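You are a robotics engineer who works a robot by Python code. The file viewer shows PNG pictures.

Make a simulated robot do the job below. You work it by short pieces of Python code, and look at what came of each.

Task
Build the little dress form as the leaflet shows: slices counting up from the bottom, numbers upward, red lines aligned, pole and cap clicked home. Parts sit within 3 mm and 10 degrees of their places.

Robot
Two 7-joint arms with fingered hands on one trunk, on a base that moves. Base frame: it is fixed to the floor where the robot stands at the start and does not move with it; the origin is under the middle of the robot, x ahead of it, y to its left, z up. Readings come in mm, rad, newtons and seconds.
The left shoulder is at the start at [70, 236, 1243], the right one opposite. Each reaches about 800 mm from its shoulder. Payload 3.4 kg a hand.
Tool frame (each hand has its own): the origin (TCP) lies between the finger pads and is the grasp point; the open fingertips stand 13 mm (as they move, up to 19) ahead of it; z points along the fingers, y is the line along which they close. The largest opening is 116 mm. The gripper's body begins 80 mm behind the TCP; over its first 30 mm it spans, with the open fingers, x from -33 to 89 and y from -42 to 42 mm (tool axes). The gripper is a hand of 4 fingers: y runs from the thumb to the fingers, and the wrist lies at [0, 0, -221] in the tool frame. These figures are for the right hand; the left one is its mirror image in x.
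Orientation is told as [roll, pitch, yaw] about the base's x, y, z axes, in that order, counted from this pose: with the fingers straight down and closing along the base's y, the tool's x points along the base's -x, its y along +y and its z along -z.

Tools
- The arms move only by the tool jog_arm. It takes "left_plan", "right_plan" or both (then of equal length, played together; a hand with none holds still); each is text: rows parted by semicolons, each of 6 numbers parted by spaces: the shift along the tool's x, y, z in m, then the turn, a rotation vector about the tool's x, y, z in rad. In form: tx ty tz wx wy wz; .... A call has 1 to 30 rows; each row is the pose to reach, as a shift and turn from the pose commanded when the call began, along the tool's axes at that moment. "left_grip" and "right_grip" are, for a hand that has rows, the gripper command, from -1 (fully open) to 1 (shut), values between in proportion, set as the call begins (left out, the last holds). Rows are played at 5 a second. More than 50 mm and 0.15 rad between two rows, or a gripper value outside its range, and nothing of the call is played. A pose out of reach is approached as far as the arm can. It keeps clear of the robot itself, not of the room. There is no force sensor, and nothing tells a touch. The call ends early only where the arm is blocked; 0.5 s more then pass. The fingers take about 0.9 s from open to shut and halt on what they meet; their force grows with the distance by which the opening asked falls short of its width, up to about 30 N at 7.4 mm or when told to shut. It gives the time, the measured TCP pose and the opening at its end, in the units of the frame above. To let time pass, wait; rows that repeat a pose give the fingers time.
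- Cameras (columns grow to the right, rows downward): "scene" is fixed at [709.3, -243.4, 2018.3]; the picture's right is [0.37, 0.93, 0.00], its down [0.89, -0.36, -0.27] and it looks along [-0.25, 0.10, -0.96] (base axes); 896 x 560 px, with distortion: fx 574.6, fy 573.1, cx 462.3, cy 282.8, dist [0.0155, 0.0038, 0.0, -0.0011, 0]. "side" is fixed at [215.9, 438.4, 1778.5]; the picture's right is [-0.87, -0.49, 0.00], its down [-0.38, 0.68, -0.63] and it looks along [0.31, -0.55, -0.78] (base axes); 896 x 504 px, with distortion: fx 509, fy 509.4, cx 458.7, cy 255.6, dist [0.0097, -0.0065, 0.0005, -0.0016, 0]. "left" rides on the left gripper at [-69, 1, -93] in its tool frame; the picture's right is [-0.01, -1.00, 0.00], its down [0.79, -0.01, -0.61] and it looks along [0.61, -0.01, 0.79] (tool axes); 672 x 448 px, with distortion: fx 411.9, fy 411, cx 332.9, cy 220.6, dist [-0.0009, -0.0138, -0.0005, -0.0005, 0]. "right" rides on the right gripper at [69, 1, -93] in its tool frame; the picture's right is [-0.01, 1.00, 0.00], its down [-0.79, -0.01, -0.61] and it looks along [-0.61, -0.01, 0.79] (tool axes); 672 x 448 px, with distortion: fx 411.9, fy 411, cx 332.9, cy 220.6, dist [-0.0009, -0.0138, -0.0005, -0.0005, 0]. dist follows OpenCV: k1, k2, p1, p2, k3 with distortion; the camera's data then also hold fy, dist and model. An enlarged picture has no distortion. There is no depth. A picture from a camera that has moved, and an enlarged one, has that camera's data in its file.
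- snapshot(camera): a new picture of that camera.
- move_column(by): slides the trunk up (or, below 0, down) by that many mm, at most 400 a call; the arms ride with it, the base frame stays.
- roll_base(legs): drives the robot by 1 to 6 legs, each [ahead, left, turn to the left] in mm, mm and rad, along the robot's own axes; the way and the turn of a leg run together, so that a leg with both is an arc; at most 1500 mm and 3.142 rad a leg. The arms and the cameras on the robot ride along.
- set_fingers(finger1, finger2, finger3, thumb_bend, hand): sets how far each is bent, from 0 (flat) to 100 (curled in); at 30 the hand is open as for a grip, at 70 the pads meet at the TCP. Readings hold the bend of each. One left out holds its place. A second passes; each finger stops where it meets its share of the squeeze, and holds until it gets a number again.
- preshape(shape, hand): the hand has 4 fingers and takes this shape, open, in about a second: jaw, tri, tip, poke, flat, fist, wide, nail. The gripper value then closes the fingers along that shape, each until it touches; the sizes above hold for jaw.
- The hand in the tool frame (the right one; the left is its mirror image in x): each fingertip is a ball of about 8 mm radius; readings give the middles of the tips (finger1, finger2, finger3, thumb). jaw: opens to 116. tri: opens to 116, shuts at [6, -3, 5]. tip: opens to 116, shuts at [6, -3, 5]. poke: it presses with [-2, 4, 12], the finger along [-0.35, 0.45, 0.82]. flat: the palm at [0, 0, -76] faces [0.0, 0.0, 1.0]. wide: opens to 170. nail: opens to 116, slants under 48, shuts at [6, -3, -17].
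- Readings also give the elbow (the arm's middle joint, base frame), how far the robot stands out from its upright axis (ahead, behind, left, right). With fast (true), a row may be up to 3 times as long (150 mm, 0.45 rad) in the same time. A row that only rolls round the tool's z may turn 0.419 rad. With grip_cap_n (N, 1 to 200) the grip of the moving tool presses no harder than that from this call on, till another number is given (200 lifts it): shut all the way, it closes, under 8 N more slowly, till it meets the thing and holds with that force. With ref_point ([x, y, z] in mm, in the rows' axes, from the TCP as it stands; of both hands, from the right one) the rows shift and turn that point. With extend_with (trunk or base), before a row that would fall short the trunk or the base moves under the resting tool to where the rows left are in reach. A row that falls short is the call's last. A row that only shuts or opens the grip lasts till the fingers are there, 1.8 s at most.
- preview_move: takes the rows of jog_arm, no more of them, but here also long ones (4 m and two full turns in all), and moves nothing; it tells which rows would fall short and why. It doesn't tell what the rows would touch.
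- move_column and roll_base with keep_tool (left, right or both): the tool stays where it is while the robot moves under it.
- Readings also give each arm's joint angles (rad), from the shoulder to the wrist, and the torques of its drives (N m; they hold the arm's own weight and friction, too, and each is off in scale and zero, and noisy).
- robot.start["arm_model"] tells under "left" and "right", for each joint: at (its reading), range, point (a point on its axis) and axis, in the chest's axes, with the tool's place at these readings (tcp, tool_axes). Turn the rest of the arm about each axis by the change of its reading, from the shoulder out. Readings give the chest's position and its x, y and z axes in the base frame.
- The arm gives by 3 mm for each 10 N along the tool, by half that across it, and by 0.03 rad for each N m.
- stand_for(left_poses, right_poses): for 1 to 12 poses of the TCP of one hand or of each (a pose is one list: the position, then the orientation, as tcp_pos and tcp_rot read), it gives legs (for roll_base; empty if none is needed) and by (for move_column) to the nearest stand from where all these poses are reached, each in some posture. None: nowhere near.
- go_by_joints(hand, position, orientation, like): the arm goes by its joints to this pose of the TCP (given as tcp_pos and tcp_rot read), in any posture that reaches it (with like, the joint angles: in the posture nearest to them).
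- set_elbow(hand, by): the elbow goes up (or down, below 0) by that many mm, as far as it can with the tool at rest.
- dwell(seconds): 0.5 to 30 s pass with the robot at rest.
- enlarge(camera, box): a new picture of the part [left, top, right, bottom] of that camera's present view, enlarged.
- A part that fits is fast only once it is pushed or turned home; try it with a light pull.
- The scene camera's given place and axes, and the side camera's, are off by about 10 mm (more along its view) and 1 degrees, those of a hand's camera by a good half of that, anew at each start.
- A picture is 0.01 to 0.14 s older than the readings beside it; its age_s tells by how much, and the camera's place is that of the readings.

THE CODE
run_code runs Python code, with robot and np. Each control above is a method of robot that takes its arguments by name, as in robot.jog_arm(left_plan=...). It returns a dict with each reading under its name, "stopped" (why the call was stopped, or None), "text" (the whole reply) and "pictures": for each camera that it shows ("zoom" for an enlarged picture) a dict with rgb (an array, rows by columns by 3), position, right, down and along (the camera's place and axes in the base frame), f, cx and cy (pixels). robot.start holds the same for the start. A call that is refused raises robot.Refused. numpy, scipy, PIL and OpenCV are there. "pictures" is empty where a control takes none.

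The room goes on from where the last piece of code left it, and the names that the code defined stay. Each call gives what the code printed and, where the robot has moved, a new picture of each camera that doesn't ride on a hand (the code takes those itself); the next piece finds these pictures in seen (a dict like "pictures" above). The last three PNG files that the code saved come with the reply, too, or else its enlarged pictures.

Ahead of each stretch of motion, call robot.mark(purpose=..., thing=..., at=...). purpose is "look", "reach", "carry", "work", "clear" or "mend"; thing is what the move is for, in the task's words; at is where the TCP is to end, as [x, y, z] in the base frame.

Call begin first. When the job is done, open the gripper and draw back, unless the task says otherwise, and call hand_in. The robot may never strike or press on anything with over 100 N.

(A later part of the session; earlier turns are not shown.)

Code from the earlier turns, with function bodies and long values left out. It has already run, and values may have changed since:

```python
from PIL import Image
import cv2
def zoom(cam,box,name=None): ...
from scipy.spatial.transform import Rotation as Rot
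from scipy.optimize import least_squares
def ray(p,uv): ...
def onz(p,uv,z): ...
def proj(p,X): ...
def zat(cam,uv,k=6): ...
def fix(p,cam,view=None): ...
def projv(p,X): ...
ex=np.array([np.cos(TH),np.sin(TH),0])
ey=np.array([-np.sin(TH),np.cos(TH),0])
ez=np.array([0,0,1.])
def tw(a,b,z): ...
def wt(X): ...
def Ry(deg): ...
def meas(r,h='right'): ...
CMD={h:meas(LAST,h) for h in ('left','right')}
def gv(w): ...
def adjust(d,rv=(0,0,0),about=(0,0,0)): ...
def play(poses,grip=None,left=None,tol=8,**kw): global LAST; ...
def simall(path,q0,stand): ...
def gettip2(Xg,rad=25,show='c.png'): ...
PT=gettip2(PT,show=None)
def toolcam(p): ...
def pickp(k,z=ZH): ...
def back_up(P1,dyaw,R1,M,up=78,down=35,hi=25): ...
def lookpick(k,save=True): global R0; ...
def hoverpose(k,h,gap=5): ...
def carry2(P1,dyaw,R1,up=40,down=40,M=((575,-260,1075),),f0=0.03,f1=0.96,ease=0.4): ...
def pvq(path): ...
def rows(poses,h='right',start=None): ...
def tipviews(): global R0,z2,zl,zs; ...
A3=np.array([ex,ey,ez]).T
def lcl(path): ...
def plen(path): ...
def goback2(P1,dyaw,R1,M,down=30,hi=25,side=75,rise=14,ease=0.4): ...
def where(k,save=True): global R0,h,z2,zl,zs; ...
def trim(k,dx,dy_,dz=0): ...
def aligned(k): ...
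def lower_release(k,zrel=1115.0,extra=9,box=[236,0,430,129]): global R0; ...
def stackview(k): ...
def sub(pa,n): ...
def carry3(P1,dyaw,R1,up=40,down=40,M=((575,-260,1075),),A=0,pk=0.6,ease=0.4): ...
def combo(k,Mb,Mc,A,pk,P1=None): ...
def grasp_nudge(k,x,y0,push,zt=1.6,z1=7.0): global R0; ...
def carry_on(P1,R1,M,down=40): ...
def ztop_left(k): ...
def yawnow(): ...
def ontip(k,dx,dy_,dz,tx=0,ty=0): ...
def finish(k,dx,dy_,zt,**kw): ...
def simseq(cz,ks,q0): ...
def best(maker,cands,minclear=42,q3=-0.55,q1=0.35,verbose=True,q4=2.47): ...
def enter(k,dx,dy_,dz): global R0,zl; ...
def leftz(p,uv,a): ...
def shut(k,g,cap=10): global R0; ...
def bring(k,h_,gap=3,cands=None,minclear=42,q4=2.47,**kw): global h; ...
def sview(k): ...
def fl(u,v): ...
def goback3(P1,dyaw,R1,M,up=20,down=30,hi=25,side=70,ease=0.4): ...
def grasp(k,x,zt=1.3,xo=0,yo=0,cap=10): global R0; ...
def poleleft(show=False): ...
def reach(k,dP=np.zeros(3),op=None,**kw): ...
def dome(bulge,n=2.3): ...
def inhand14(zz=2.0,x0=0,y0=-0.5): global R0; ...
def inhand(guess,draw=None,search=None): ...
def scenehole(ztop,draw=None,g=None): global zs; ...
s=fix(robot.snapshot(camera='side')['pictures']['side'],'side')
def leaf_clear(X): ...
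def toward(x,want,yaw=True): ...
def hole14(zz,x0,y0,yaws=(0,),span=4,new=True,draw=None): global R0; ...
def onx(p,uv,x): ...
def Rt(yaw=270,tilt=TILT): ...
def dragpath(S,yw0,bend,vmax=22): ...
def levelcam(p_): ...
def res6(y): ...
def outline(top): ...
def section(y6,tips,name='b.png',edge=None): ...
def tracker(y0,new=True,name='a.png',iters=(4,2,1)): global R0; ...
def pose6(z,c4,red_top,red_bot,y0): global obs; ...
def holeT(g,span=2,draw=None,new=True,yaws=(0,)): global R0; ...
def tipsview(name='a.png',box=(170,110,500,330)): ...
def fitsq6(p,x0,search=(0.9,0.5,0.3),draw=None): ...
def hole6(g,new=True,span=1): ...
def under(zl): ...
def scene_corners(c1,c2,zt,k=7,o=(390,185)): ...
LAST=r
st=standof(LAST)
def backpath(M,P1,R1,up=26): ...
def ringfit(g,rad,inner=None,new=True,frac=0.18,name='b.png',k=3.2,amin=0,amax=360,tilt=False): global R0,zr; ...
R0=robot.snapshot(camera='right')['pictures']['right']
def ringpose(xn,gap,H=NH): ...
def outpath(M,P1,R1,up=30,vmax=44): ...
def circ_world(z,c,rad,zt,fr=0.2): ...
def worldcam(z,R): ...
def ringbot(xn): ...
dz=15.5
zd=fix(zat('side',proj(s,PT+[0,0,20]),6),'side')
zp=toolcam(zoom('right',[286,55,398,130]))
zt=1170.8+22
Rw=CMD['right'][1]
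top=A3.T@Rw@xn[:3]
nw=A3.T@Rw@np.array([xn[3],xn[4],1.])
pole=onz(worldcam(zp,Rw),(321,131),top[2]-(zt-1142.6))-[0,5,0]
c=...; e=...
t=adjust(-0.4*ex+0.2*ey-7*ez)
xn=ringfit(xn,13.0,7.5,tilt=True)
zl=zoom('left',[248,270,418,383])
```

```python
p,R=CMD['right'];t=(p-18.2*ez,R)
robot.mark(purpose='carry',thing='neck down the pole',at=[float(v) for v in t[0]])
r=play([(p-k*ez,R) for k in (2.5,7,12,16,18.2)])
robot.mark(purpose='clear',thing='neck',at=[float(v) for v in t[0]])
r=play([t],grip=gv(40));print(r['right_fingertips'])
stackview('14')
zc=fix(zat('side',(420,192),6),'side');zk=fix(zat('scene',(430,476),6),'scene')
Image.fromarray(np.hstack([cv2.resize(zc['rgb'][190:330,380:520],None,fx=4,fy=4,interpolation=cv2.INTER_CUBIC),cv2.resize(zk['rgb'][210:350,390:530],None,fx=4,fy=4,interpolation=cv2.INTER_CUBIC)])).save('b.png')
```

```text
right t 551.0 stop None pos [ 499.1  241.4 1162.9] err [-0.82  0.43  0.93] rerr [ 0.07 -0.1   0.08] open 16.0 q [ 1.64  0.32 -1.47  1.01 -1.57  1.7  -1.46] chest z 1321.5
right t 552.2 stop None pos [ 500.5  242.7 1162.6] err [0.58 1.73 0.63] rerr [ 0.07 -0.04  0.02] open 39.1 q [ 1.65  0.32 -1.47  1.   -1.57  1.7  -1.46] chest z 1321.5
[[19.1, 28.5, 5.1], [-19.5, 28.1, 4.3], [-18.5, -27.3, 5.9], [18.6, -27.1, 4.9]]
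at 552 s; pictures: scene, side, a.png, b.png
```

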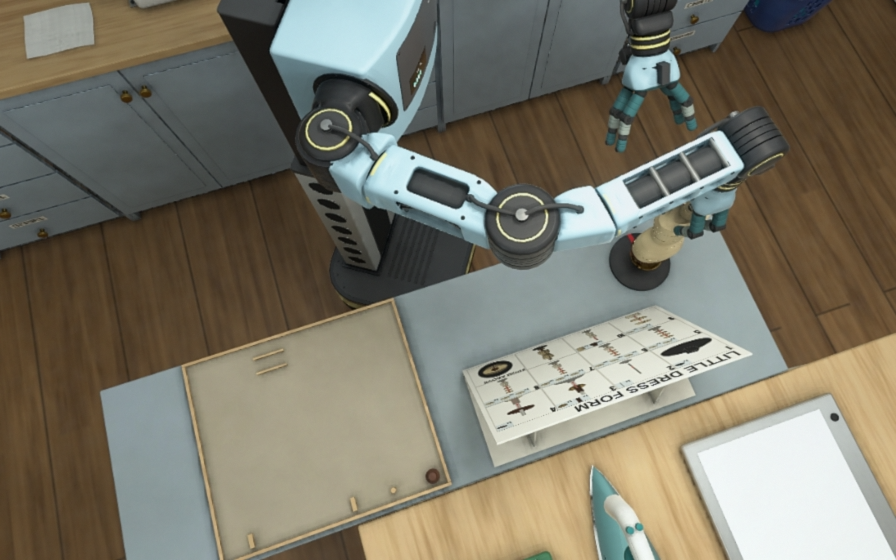

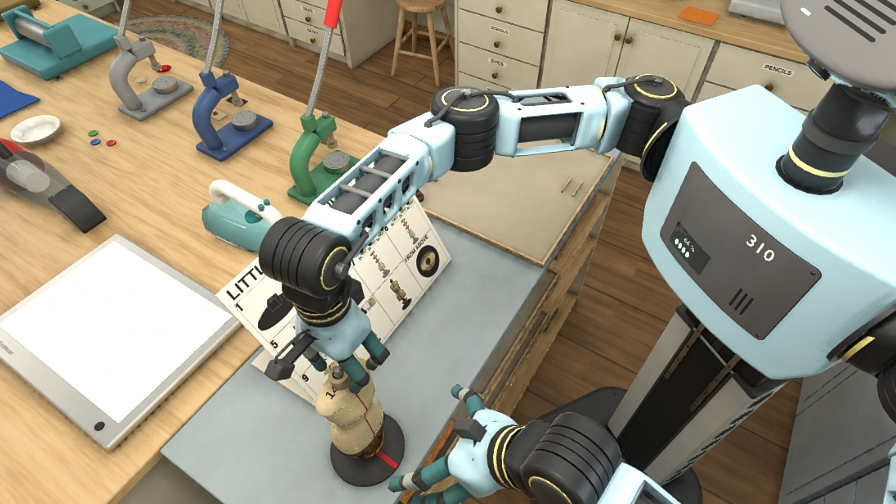

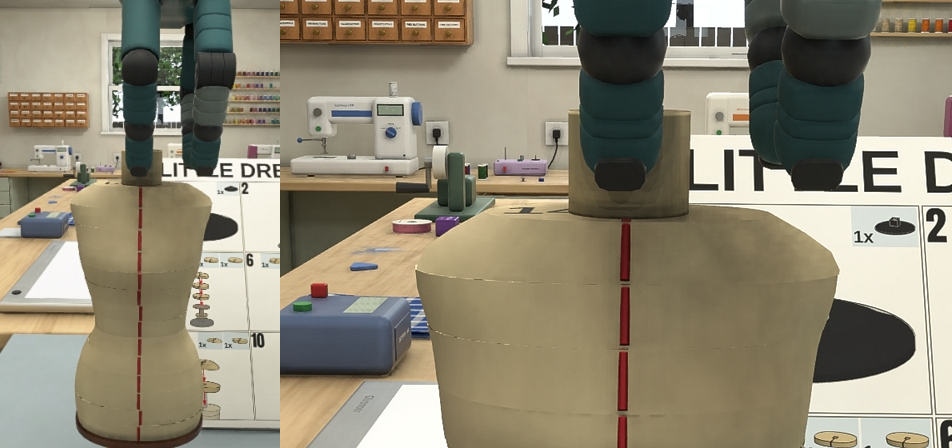

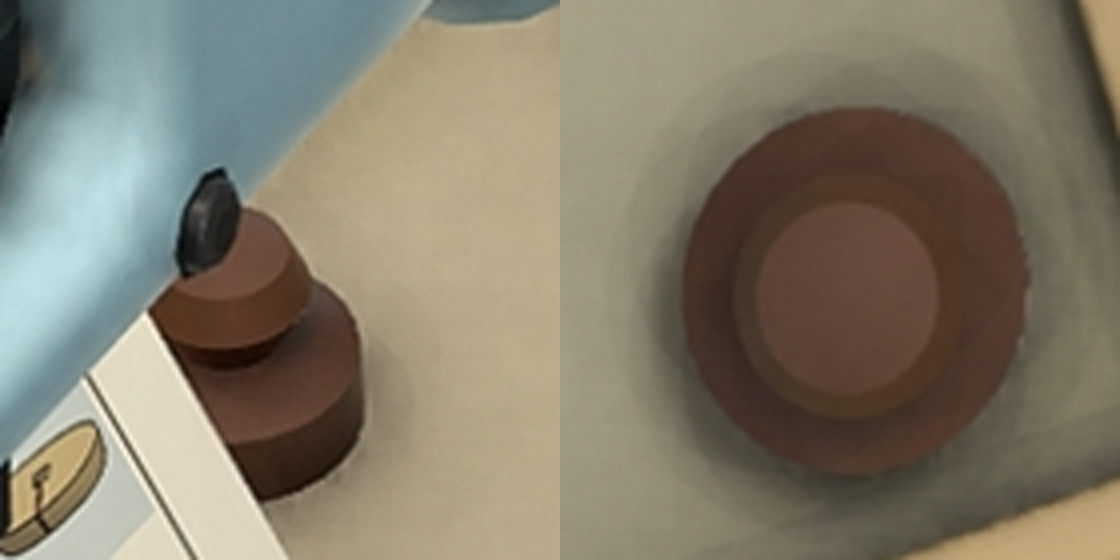

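```python
CP=tw(306.2,32.15,910.0)
R1=Ry(270);P1=CP-R1@np.array([19.0,0,21.0])-2.5*ez
best_=None
for M in ([tw(112,70,1085)],[tw(105,50,1095)],[tw(110,30,1095)]):
    pa=backpath(M,P1,R1,up=22);Q,E=simall(pa,LAST['right_joint angles'],st);print(len(pa),round(plen(pa)),round(lcl(pa)),round(lcl(pa[:-4])),Q.min(0).round(2),Q.max(0).round(2),E.max().round(2))
pa=backpath([tw(108,55,1092)],P1,R1,up=22);ok=pvq(pa);print(ok[:2]);assert ok[0] and ok[1]>=38
robot.mark(purpose='reach',thing='cap',at=[float(v) for v in P1])
r=play(pa);print(r['right_fingertips'])
R0=robot.snapshot(camera='right')['pictures']['right'];zr=toolcam(zat('right',(338,125),4));Image.fromarray(np.hstack([R0['rgb'],np.clip(zr['rgb']*1.5,0,255).astype(np.uint8)])).save('a.png')
zl=zoom('left',[248,255,418,368]);Image.fromarray(zl['rgb'][::-1,::-1]).save('b.png')
```

```text
21 773 23 23 [ 1.43  0.31 -2.03  0.98 -1.62  1.   -2.59] [ 1.67  2.14 -1.41  2.36 -1.38  1.78 -1.25] 0.01
21 790 32 32 [ 1.46  0.31 -2.06  0.98 -1.63  1.   -2.59] [ 1.67  2.2  -1.41  2.4  -1.39  1.78 -1.25] 0.01
21 799 39 39 [ 1.48  0.31 -2.07  0.98 -1.63  1.01 -2.59] [ 1.67  2.25 -1.4   2.41 -1.39  1.78 -1.25] 0.01
(True, 29)
Traceback (most recent call last):
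  File "code292", line 7, in <module>
    pa=backpath([tw(108,55,1092)],P1,R1,up=22);ok=pvq(pa);print(ok[:2]);assert ok[0] and ok[1]>=38
                                                                               ^^^^^^^^^^^^^^^^^^^
AssertionError
at 552 s; pictures: scene, side
```

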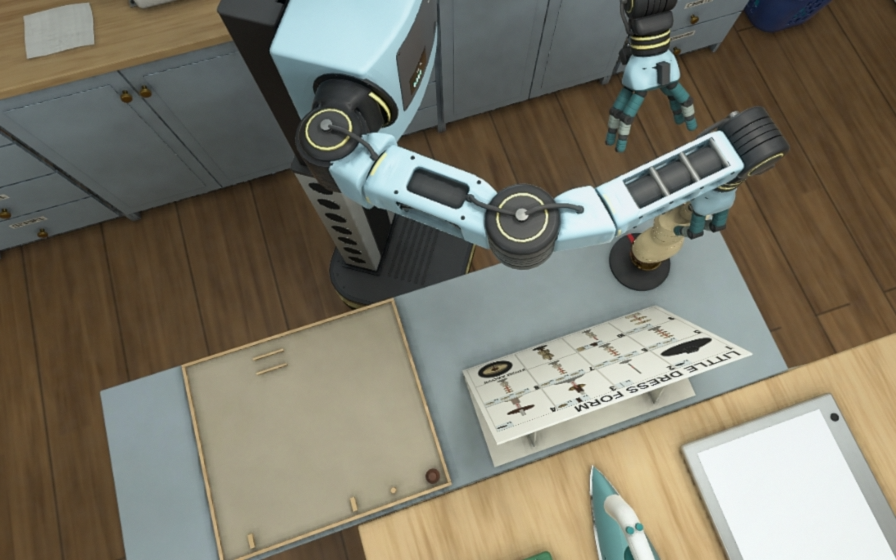

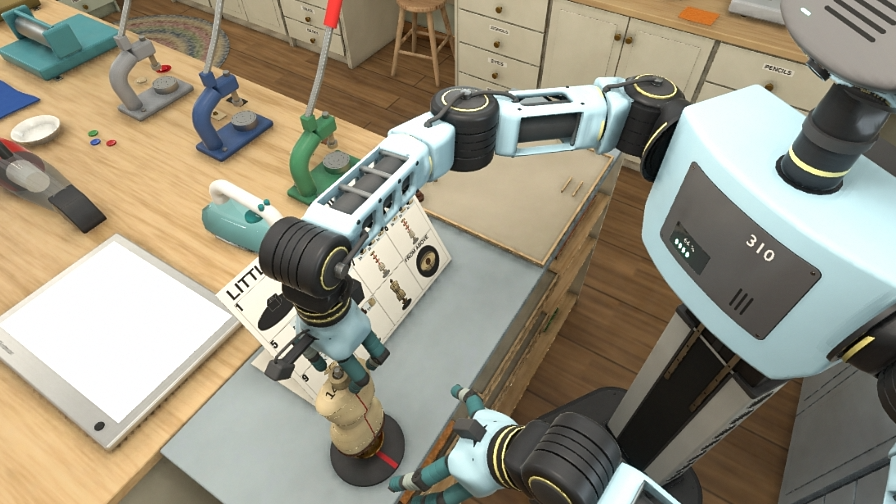

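```python
pa=backpath([tw(118,0,1085)],P1,R1,up=22);Q,E=simall(pa,LAST['right_joint angles'],st);ok=pvq(pa);print(ok[:2],round(plen(pa)),Q.max(0).round(2),E.max());assert ok[0] and ok[1]>=40
robot.mark(purpose='reach',thing='cap',at=[float(v) for v in P1])
r=play(pa);print(r['right_fingertips'])
R0=robot.snapshot(camera='right')['pictures']['right'];zr=toolcam(zat('right',(338,125),4));Image.fromarray(np.hstack([R0['rgb'],np.clip(zr['rgb']*1.5,0,255).astype(np.uint8)])).save('a.png')
zl=zoom('left',[248,255,418,368]);Image.fromarray(zl['rgb'][::-1,::-1]).save('b.png')
```

```text
(True, 45) 814 [ 1.67  2.3  -1.41  2.42 -1.39  1.78 -1.25] 0.009849252902695246
right t 557.9 stop None pos [ 740.7 -313.   927.3] err [-1.12  0.37 -1.2 ] rerr [0.18 0.16 0.07] open 39.1 q [ 1.43  1.71 -2.02  1.35 -1.4   1.01 -2.57] chest z 1318.9
[[19.1, 27.6, 4.7], [-19.5, 28.1, 4.3], [-19.0, -28.6, 4.4], [18.6, -27.1, 4.9]]
at 558 s; pictures: scene, side, a.png, b.png
```

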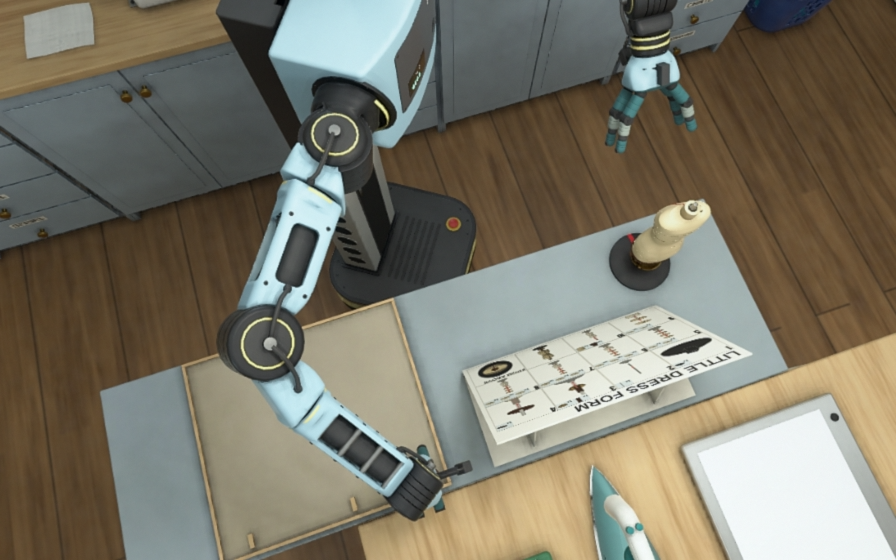

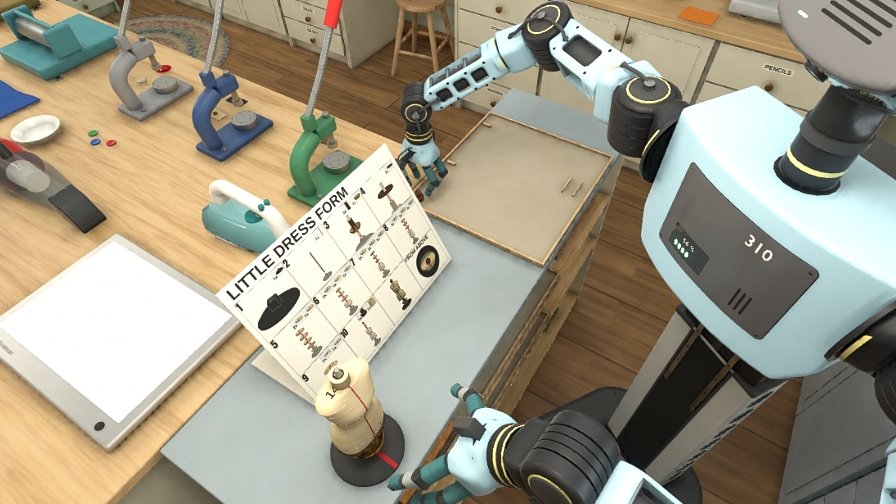

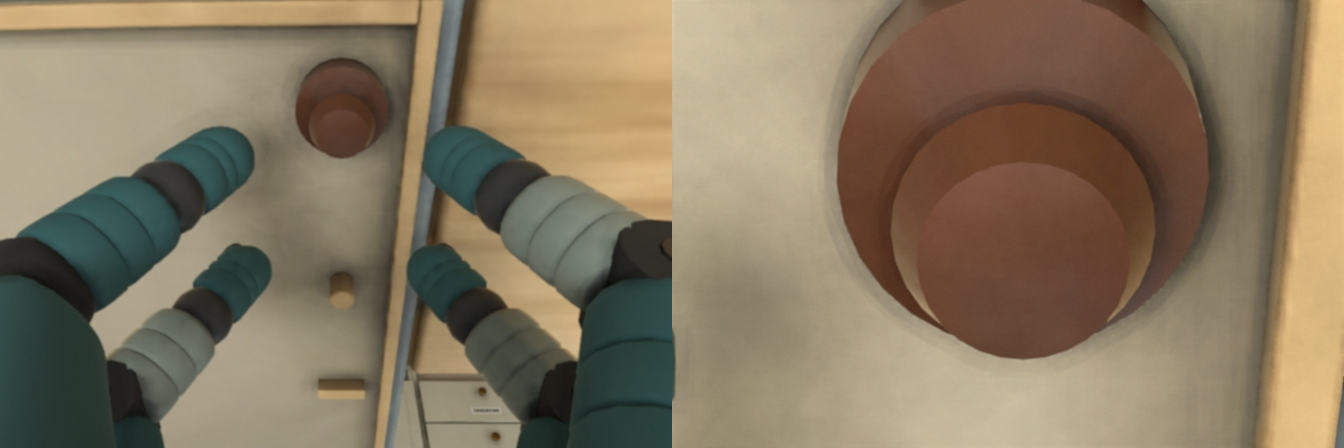

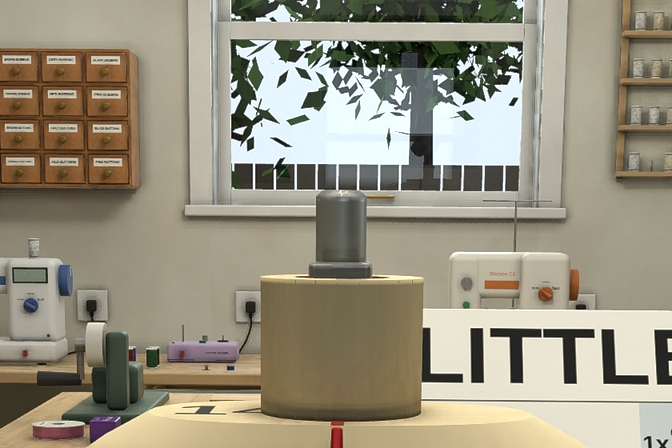

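```python
g=onz(toolcam(R0),(342,133),19.5);xc=ringfit(g,7.0,None,new=False,k=3.5)
zc_=zr
def coax(pts,r0,dz0):
    v=ray(zc_,np.array(pts,float));o=zc_['position']
    so=least_squares(lambda y:np.linalg.norm((o+v*((xc[2]+y[1]-o[2])/v[:,2])[:,None]-xc[:3])[:,:2],axis=1)-y[0],[r0,dz0],loss='cauchy',f_scale=0.1);return so.x
for r0,dz0 in ((9,5),(13.3,14.3)):
    gimg=cv2.GaussianBlur(zc_['rgb'].astype(np.float32),(0,0),1.0);pts=[]
    for a in np.radians(np.linspace(-100,100,50)):
        ks=np.linspace(-1.2,1.2,81);uv=projv(zc_,xc[:3]+[0,0,dz0]+np.outer(r0+ks,[np.cos(a),np.sin(a),0])).astype(np.float32)
        if uv.min()<2: continue
        pr=cv2.remap(gimg,uv[None,:,0],uv[None,:,1],cv2.INTER_LINEAR)[0];d=np.linalg.norm(np.gradient(pr,axis=0),axis=1);pts.append(uv[int(np.argmax(d[2:-2]))+2])
    print(r0,coax(pts,r0,dz0),len(pts))
tc=toolcam(R0)
for zz_ in (8.5,9.6,10.7): print('peg',(onz(tc,(343,298),xc[2]+zz_)-xc[:3]).round(2))
print('rim corner',(onz(tc,(417,24),xc[2]+15.8)-xc[:3]).round(1))
X=gettip2(PT)
```

```text
ring [19.27  1.05 16.97] tilt [0. 0.] 0.024
9 [9.   4.96] 50
13.3 [13.49 13.96] 36
peg [-71.79   0.62   8.5 ]
peg [-72.99   0.63   9.6 ]
peg [-74.19   0.65  10.7 ]
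rim corner [23.6 19.6 15.8]
tip -0.45 2.04 1183.57 gap 1.92
at 558 s; pictures: b.png, c.png
```

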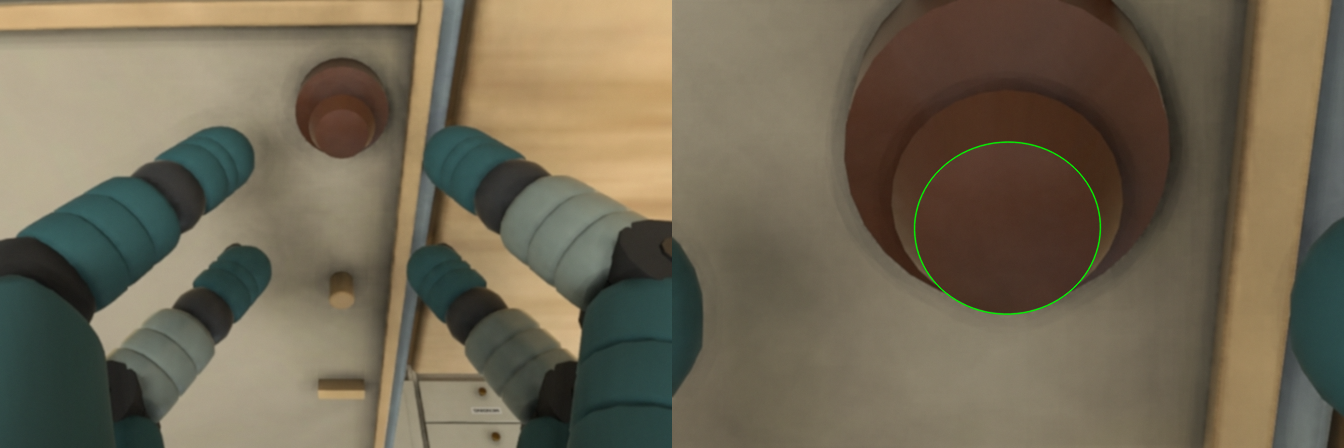

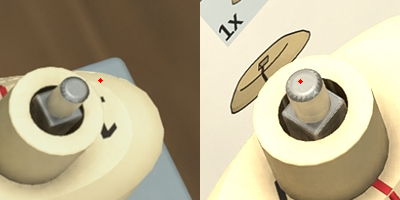

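```python
p,R=CMD['right'];t=(p+R@(xc[:3]-np.array([19.0,0.0,-0.8])),R)
robot.mark(purpose='reach',thing='cap',at=[float(v) for v in t[0]])
r=play([(t[0]+k*ez,R) for k in (16,12.5,8,4,1.2,0)],grip=gv(26),grip_cap_n=7);print(r['right_fingertips'])
xc=ringfit([19,0,-0.3],7.0,None,k=3.5)
```

```text
right t 559.6 stop None pos [ 742.1 -310.7  910.6] err [-0.77  2.44 -0.13] rerr [0.18 0.16 0.07] open 25.1 q [ 1.4   1.66 -2.06  1.3  -1.35  0.95 -2.59] chest z 1318.9
[[19.2, 21.4, 4.6], [-18.7, 21.7, 5.4], [-19.0, -22.0, 4.4], [18.5, -21.3, 4.7]]
ring [17.59 -0.22  0.04] tilt [0. 0.] 0.017
at 560 s; pictures: scene, side, b.png
```

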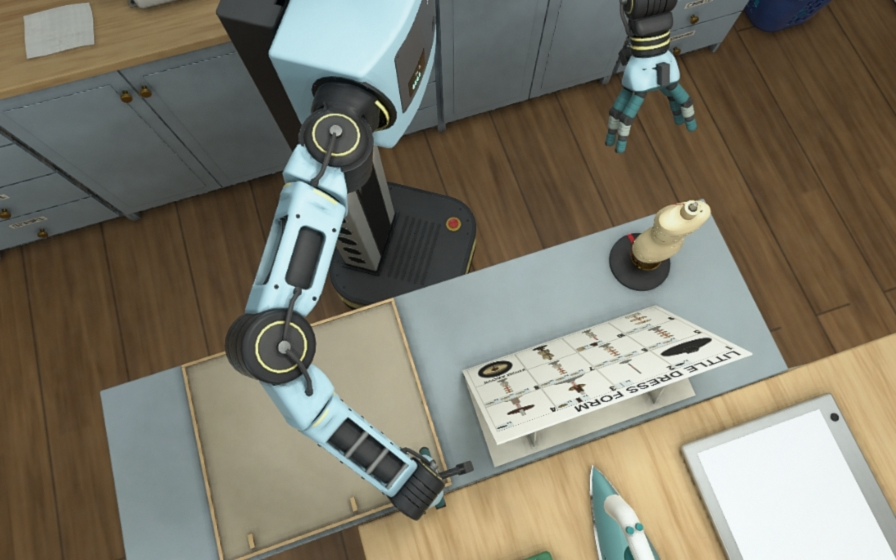

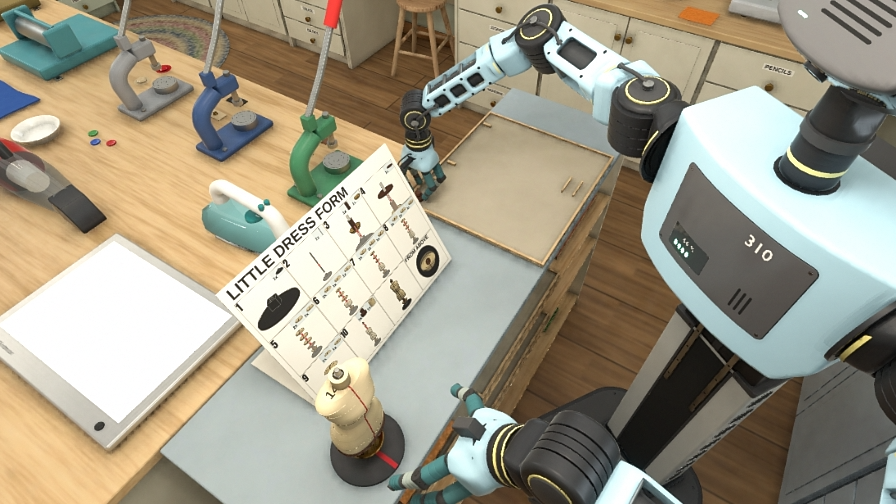

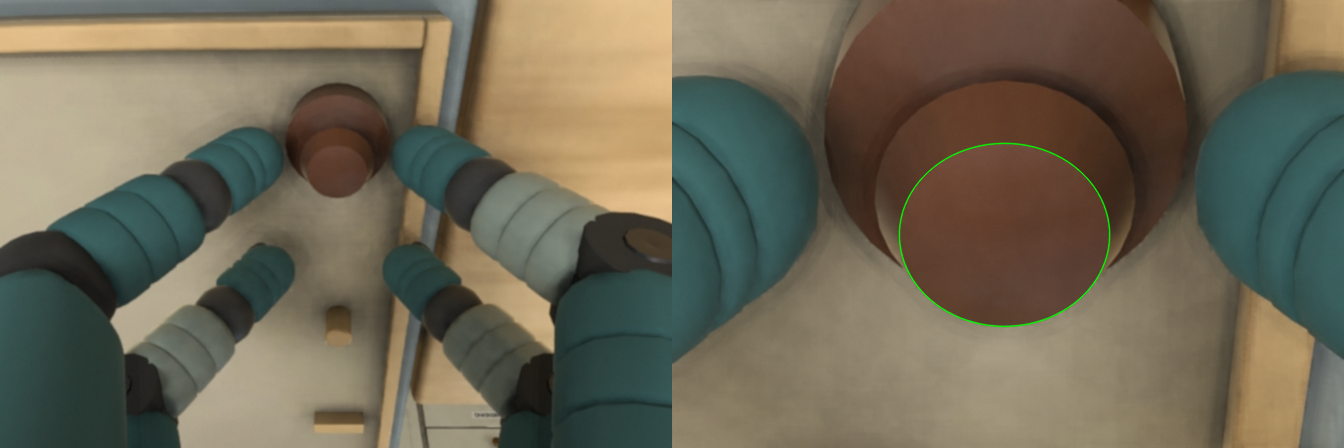

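```python
p,R=CMD['right'];t=(p+R@(xc[:3]-np.array([18.9,0.0,-1.5])),R)
robot.mark(purpose='reach',thing='cap',at=[float(v) for v in t[0]])
r=play([t]);xc=ringfit([18.9,0,-1.3],7.0,None,k=3.5,name=None)
assert abs(xc[0]-18.9)<1.3 and xc[2]<-0.3
r=play([t],grip=1,grip_cap_n=7);print(r['right_fingertips'],r['right_opening'])
xc=ringfit(xc,7.0,None,k=3.5)
```

```text
right t 560.2 stop None pos [ 742.9 -312.5  908.6] err [ 0.31  1.94 -0.59] rerr [0.18 0.16 0.07] open 25.3 q [ 1.4   1.66 -2.06  1.3  -1.34  0.95 -2.59] chest z 1318.9
ring [17.94 -0.62 -1.07] tilt [-0.  0.] 0.014
right t 561.2 stop None pos [ 743.  -312.4  909. ] err [ 0.41  2.04 -0.19] rerr [0.18 0.16 0.07] open 11.8 q [ 1.4   1.66 -2.06  1.3  -1.34  0.95 -2.6 ] chest z 1319.0
[[19.2, 17.0, 5.4], [-19.2, 9.2, 4.4], [-19.0, -9.3, 5.2], [18.8, -17.2, 5.4]] 11.8
ring [18.19 -0.34 -0.74] tilt [-0.  0.] 0.021
at 561 s; pictures: scene, side, b.png
```

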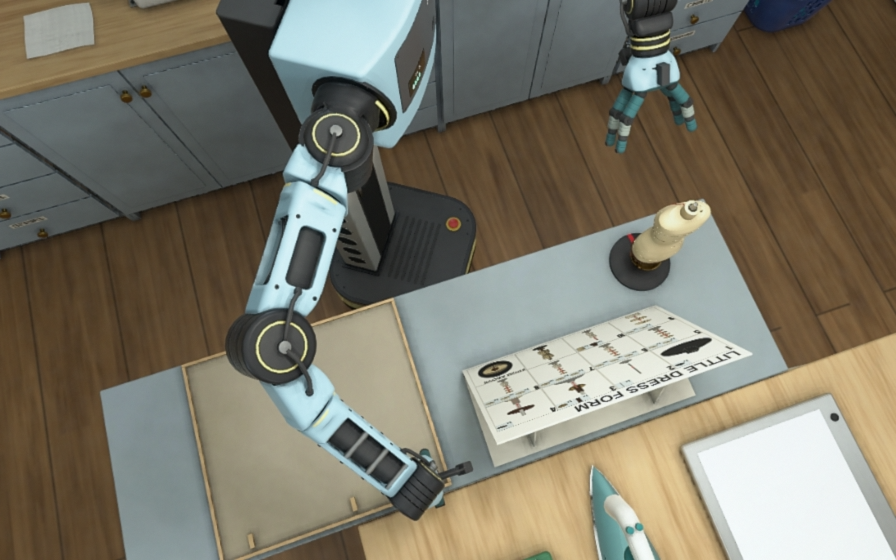

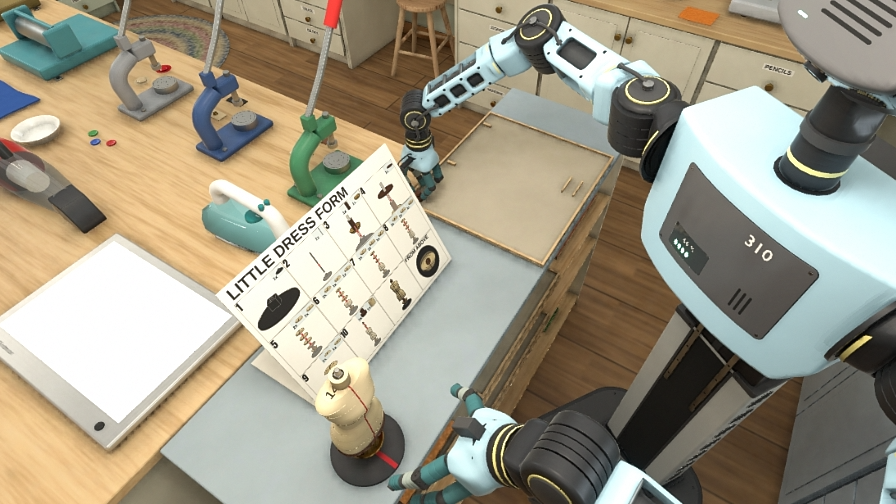

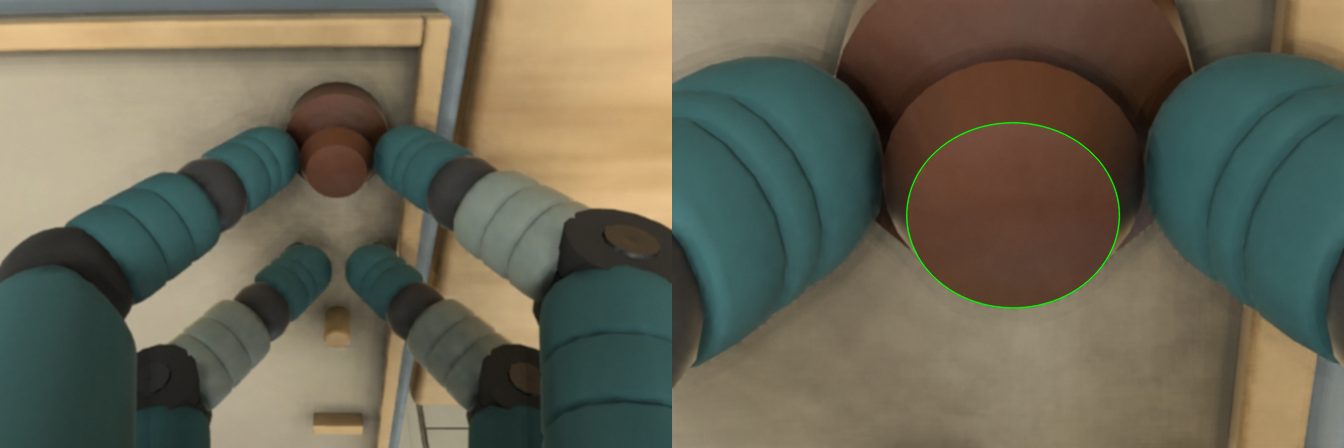

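```python
def capfit(x0,new=True,name='b.png',k=3.0):
    global R0,zr
    if new: R0=robot.snapshot(camera='right')['pictures']['right']
    x=np.r_[x0[:3],x0[3:5]];tc=toolcam(R0);zr=toolcam(zat('right',np.round(proj(tc,x[:3]+[0,0,9])).astype(int),k));gimg=cv2.GaussianBlur(zr['rgb'].astype(np.float32),(0,0),1.0)
    S=[(7.0,0,a) for a in np.linspace(-180,180,60,endpoint=False)]+[(9.0,4.96,a) for a in np.linspace(-65,65,24)]+[(13.5,13.96,a) for a in np.linspace(-60,60,30)]
    def frame(y): n=np.array([y[3],y[4],1.]);n/=np.linalg.norm(n);return Rot.from_rotvec(np.cross([0,0,1.],n)).as_matrix()
    for sr in (1.3,0.7,0.4):
        F=frame(x);pts=[]
        for rd,dz_,a in S:
            ks=np.linspace(-sr,sr,61);a=np.radians(a);uv=projv(zr,x[:3]+(np.outer(rd+ks,[np.cos(a),np.sin(a),0])+[0,0,dz_])@F.T).astype(np.float32)
            pr=cv2.remap(gimg,uv[None,:,0],uv[None,:,1],cv2.INTER_LINEAR)[0];d=np.linalg.norm(np.gradient(pr,axis=0),axis=1);i=int(np.argmax(d[2:-2]))+2
            w=d[i-2:i+3]**2;j=(w*np.arange(i-2,i+3)).sum()/w.sum();pts.append([np.interp(j,np.arange(61),uv[:,c]) for c in (0,1)])
        v=ray(zr,np.array(pts));o=zr['position'];A=np.array(S)
        def res(y):
            F=frame(y);oo=(o-y[:3])@F;vv=v@F;X=oo+vv*((A[:,1]-oo[2])/vv[:,2])[:,None];return np.hypot(X[:,0],X[:,1])-A[:,0]
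        so=least_squares(res,x,loss='cauchy',f_scale=0.08*sr+0.02);x=so.x
    im=np.clip(zr['rgb']*1.4,0,255).astype(np.uint8);F=frame(x)
    for rd,dz_,a in S:
        u=proj(zr,x[:3]+F@np.array([rd*np.cos(np.radians(a)),rd*np.sin(np.radians(a)),dz_]));cv2.circle(im,tuple(int(round(c)) for c in u),1,(0,255,0),-1)
    if name: Image.fromarray(np.hstack([R0['rgb'],im])).save(name)
    print('cap',x[:3].round(2),'tilt',np.degrees(x[3:]).round(2),round(np.median(np.abs(so.fun)),3));return x
xc=capfit(xc,name=None)
p,R=CMD['right'];t=(p+14*ez-1*ex,R)
robot.mark(purpose='carry',thing='cap',at=[float(v) for v in ringpose(xc,6,22)[0]])
r=play([(p+k*ez-k/14*ex,R) for k in (0.3,1.5,4.5,9,14)]);print(r['right_fingertips'],r['right_opening'])
xc=capfit(xc)
```

```text
cap [18.15 -0.35 -0.66] tilt [-0.08  0.28] 0.013
right t 562.9 stop None pos [ 740.7 -311.7  923.8] err [-0.89  2.69  0.61] rerr [0.18 0.16 0.07] open 10.7 q [ 1.41  1.7  -2.01  1.34 -1.39  1.   -2.57] chest z 1318.9
[[19.3, 14.9, 3.4], [-19.0, 6.1, 3.9], [-18.7, -6.1, 3.2], [18.5, -15.8, 4.0]] 10.7
cap [18.11  0.04 -0.85] tilt [-0.1  -0.29] 0.022
at 563 s; pictures: scene, side, b.png
```

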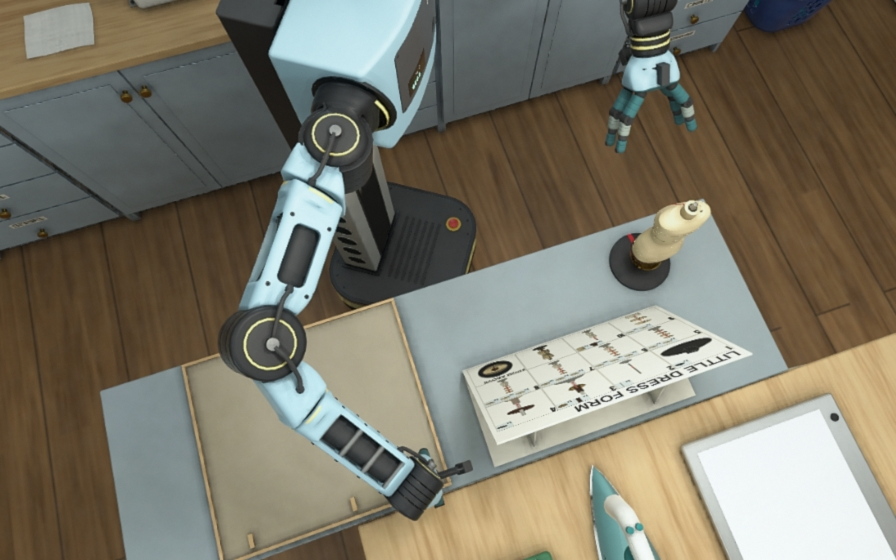

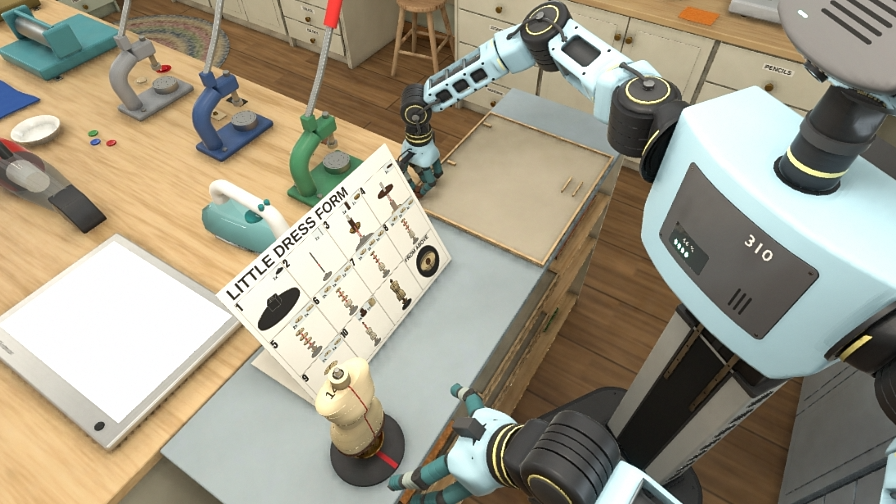

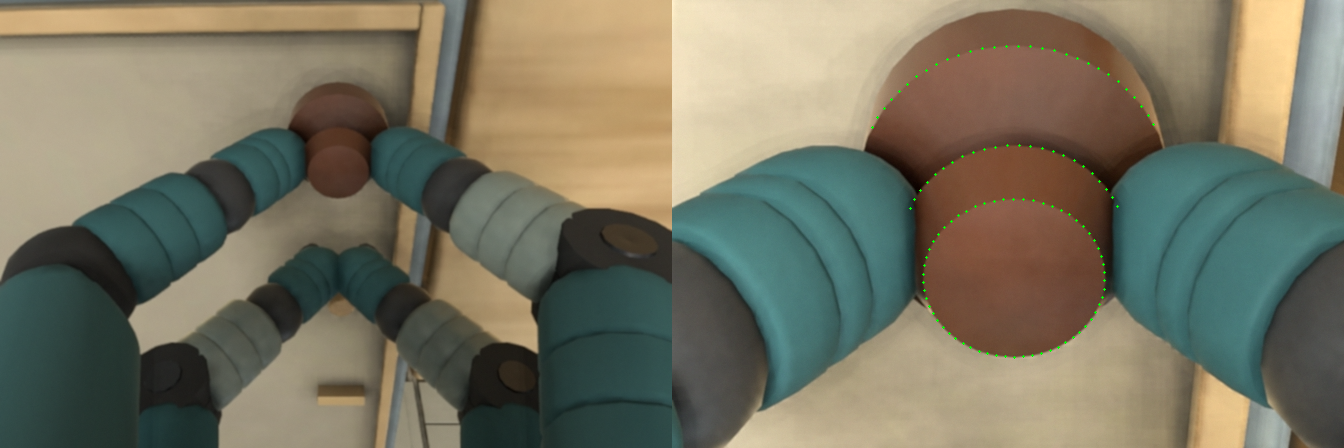

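```python
xq=xc.copy();xq[3:]=0
P1,R1=ringpose(xq,4.5,22);print(wt(P1))
pa=outpath([tw(118,5,1090)],P1,R1,up=18,vmax=42);Q,E=simall(pa,LAST['right_joint angles'],st);ok=pvq(pa);print(len(pa),ok[:2],Q.max(0).round(2),E.max());assert ok[0] and ok[1]>=40
robot.mark(purpose='carry',thing='cap',at=[float(v) for v in P1])
r=play(pa);print(r['right_fingertips'],r['right_opening'])
xc=capfit(xc)
zl=zoom('left',[248,270,418,383]);zd=fix(zat('side',proj(s,PT+[0,0,20]),6),'side')
Image.fromarray(zl['rgb'][::-1,::-1]).save('a.png');Image.fromarray(zd['rgb']).save('c.png')
```

```text
[  38.26  556.1  1202.26]
24 (True, 45) [ 1.7   2.29 -1.28  2.41 -1.38  1.87 -1.26] 0.010952839555394882
right t 568.8 stop None pos [ 499.4  243.3 1202.6] err [0.01 1.85 0.34] rerr [0.18 0.16 0.07] open 10.6 q [ 1.71  0.28 -1.43  0.94 -1.57  1.78 -1.48] chest z 1319.5
[[19.0, 14.4, 3.7], [-19.0, 6.1, 3.9], [-18.7, -6.1, 3.2], [18.5, -15.8, 4.0]] 10.6
cap [18.26 -0.01 -0.8 ] tilt [-0.04  0.25] 0.017
at 569 s; pictures: scene, side, b.png, a.png, c.png
```

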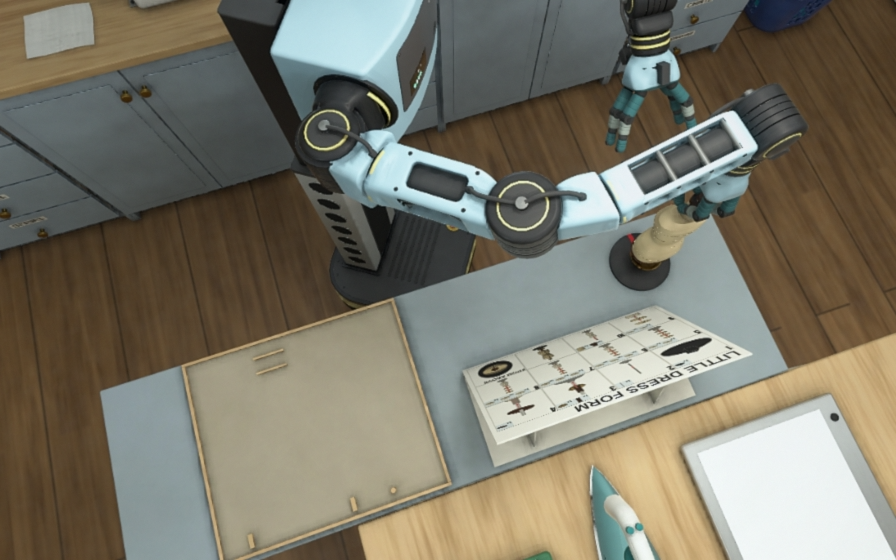

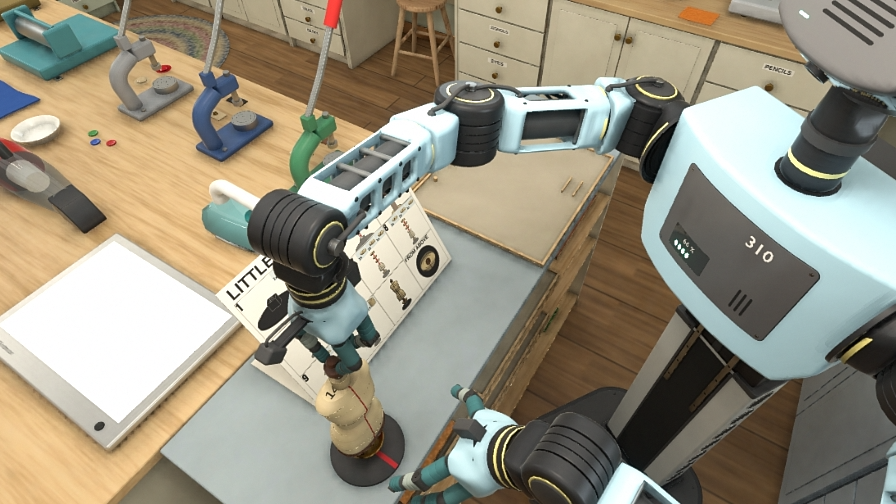

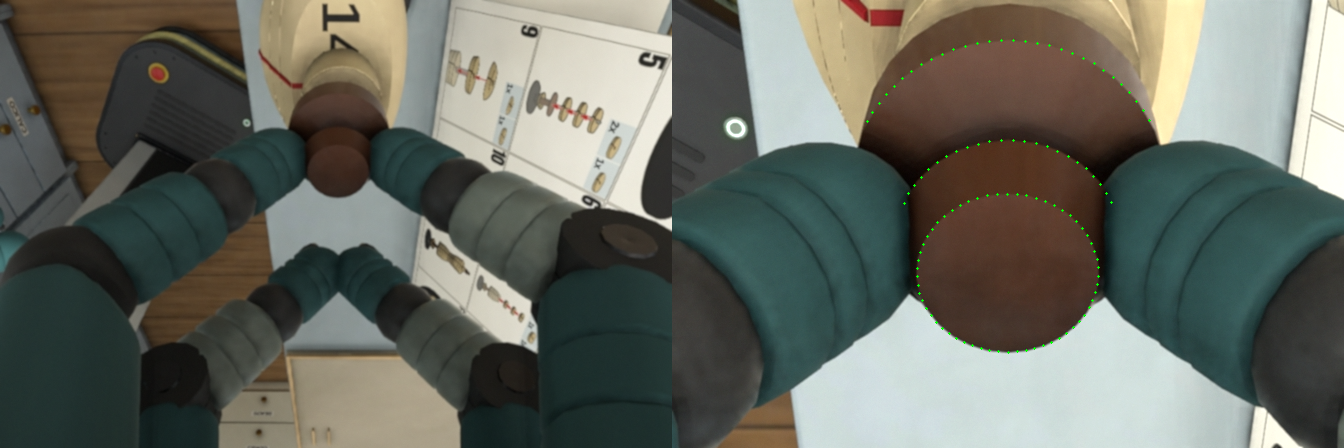

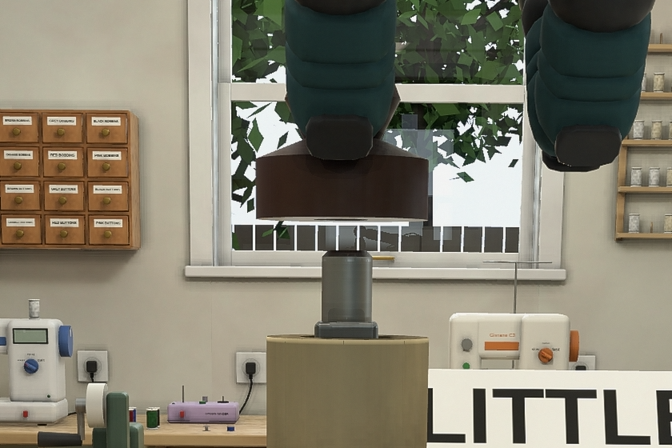

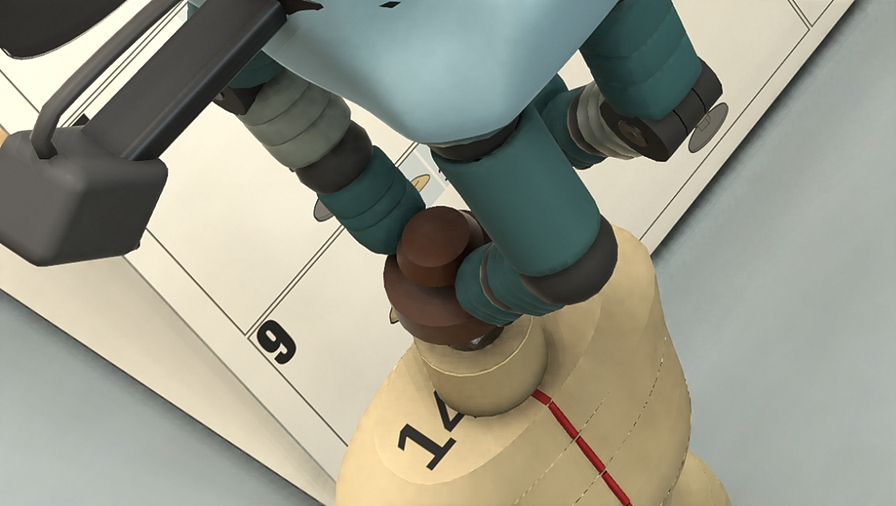

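```python
def capoff(zt):
    zd=fix(zat('side',proj(s,PT+[0,0,20]),6),'side');c=PT.copy()
    for it in range(3): c,e=circ_world(zd,c,7.0,zt,0.22)
    print('side: cap top',((c-PT)@A3).round(2),round(e,2));return c,zd
c,zd=capoff(1207.0)
im=np.clip(zd['rgb']*1.6,0,255).astype(np.uint8);a=np.linspace(0,2*np.pi,60)
for rd,dz_ in ((7,0),(9,5),(13.5,14),(13.5,24)): cv2.polylines(im,[np.round(proj(zd,c+rd*np.stack([np.cos(a),np.sin(a),0*a],1)-dz_*ez)).astype(np.int32)],True,(0,255,0),1)
Image.fromarray(cv2.resize(im[180:380,340:540],None,fx=3,fy=3)).save('a.png')
zp=toolcam(zoom('right',[270,25,410,118]));Image.fromarray(zp['rgb']).save('b.png')
Rw=CMD['right'][1];zw=worldcam(zp,Rw);top=A3.T@Rw@xc[:3]
gimg=cv2.GaussianBlur(zp['rgb'].astype(np.float32),(0,0),1.0)
for zz_ in (1142.7,1164.8):
    cc=top-[0,0,1207.0-zz_]
    for sr in (2.5,1.0):
        pts=[]
        for a_ in np.radians(np.linspace(40,140,30)):
            uv=projv(zw,cc+np.outer(13+np.linspace(-sr,sr,81),[np.cos(a_),np.sin(a_),0])).astype(np.float32)
            pr=cv2.remap(gimg,uv[None,:,0],uv[None,:,1],cv2.INTER_LINEAR)[0];d=np.linalg.norm(np.gradient(pr,axis=0),axis=1);pts.append(uv[int(np.argmax(d[2:-2]))+2])
        W=onz(zw,np.array(pts),cc[2])[:,:2];so=least_squares(lambda y:np.linalg.norm(W-y,axis=1)-12.95,cc[:2],loss='cauchy',f_scale=0.1);cc[:2]=so.x
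    print(zz_,'cap-neck',(top-cc)[:2].round(2),np.median(np.abs(so.fun)).round(3))
print('axis',np.degrees((A3.T@meas(LAST)[1]@np.array([xc[3],xc[4],1]))[:2]))
```

```text
side: cap top [-0.36  1.11 28.89] 0.03
1142.7 cap-neck [-1.02  1.68] 0.06
1164.8 cap-neck [-0.87  1.43] 0.051
axis [0.08 0.13]
at 569 s; pictures: a.png, b.png
```

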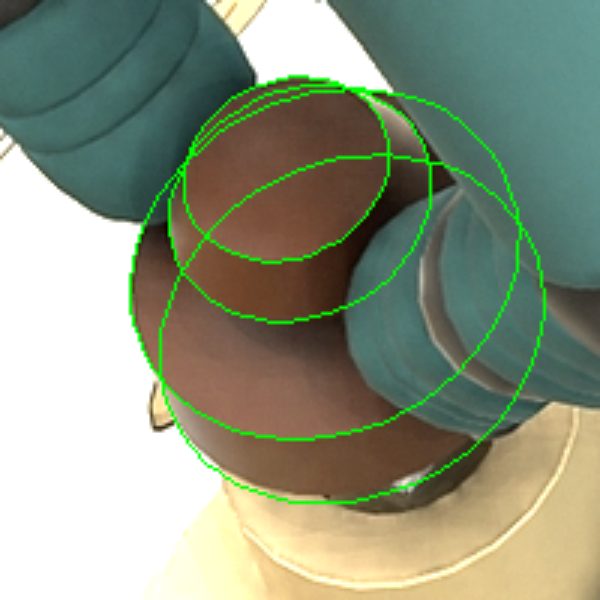

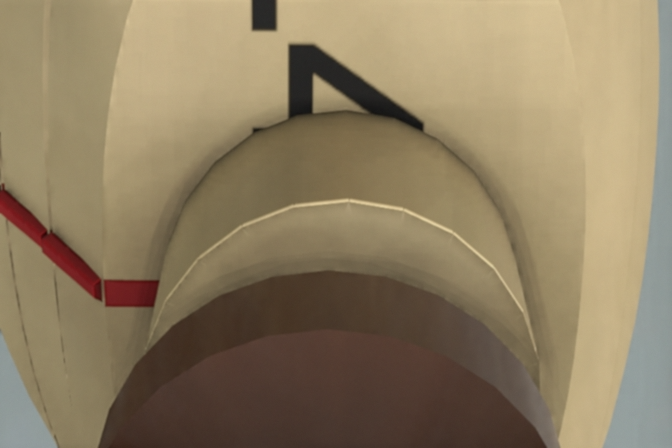

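```python
def capleft(name='a.png'):
    zl=zoom('left',[248,270,418,383]);im=zl['rgb'][::-1,::-1].astype(float)
    m=(im[...,0]>1.3*im[...,1])&(im[...,1]<75)&(im[...,0]>14)&(im[...,0]<120);m[:,:235]=0;m[:,450:]=0;m[:120]=0
    n,lab,stt,cen=cv2.connectedComponentsWithStats(cv2.morphologyEx(m.astype(np.uint8),cv2.MORPH_OPEN,np.ones((3,3))));i=1+np.argmax(stt[1:,4]);M=lab==i
    bot=[np.where(M[:,u])[0].max()+.5 for u in (272,280,412,420) if M[:,u].any()];vb=np.mean(bot)
    rowsel=range(int(vb)-45,int(vb)-12);L=np.median([np.where(M[v])[0].min() for v in rowsel]);Rr=np.median([np.where(M[v])[0].max() for v in rowsel])
    zb=1176.6+(259.5-vb)*258/1677
    print('cap bottom %.2f'%zb,bot,'ey %.2f'%(-((L+Rr)/2-346.8+0.01*(vb-28-280))/6.33),'width',Rr-L+1)
    if name: Image.fromarray(im.astype(np.uint8)).save(name)
    return zb
zb=capleft(None)
t=adjust(0.5*ex-0.8*ey-3.6*ez)
robot.mark(purpose='carry',thing='cap onto the pole',at=[float(v) for v in t[0]])
r=play([(t[0]+2*ez,t[1]),t]);zb=capleft();c,zd=capoff(zb+24)
```

```text
cap bottom 1183.29 [np.float64(216.5), np.float64(215.5)] ey 7.85 width 77.0
right t 569.6 stop None pos [ 499.1  242.9 1199.5] err [-0.76  2.27  0.84] rerr [0.07 0.17 0.07] open 10.6 q [ 1.7   0.28 -1.43  0.95 -1.57  1.78 -1.48] chest z 1319.5
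cap bottom 1180.45 [np.float64(234.5), np.float64(234.5)] ey 7.59 width 62.0
side: cap top [ 0.46  0.65 26.34] 0.03
at 570 s; pictures: scene, side, a.png
```

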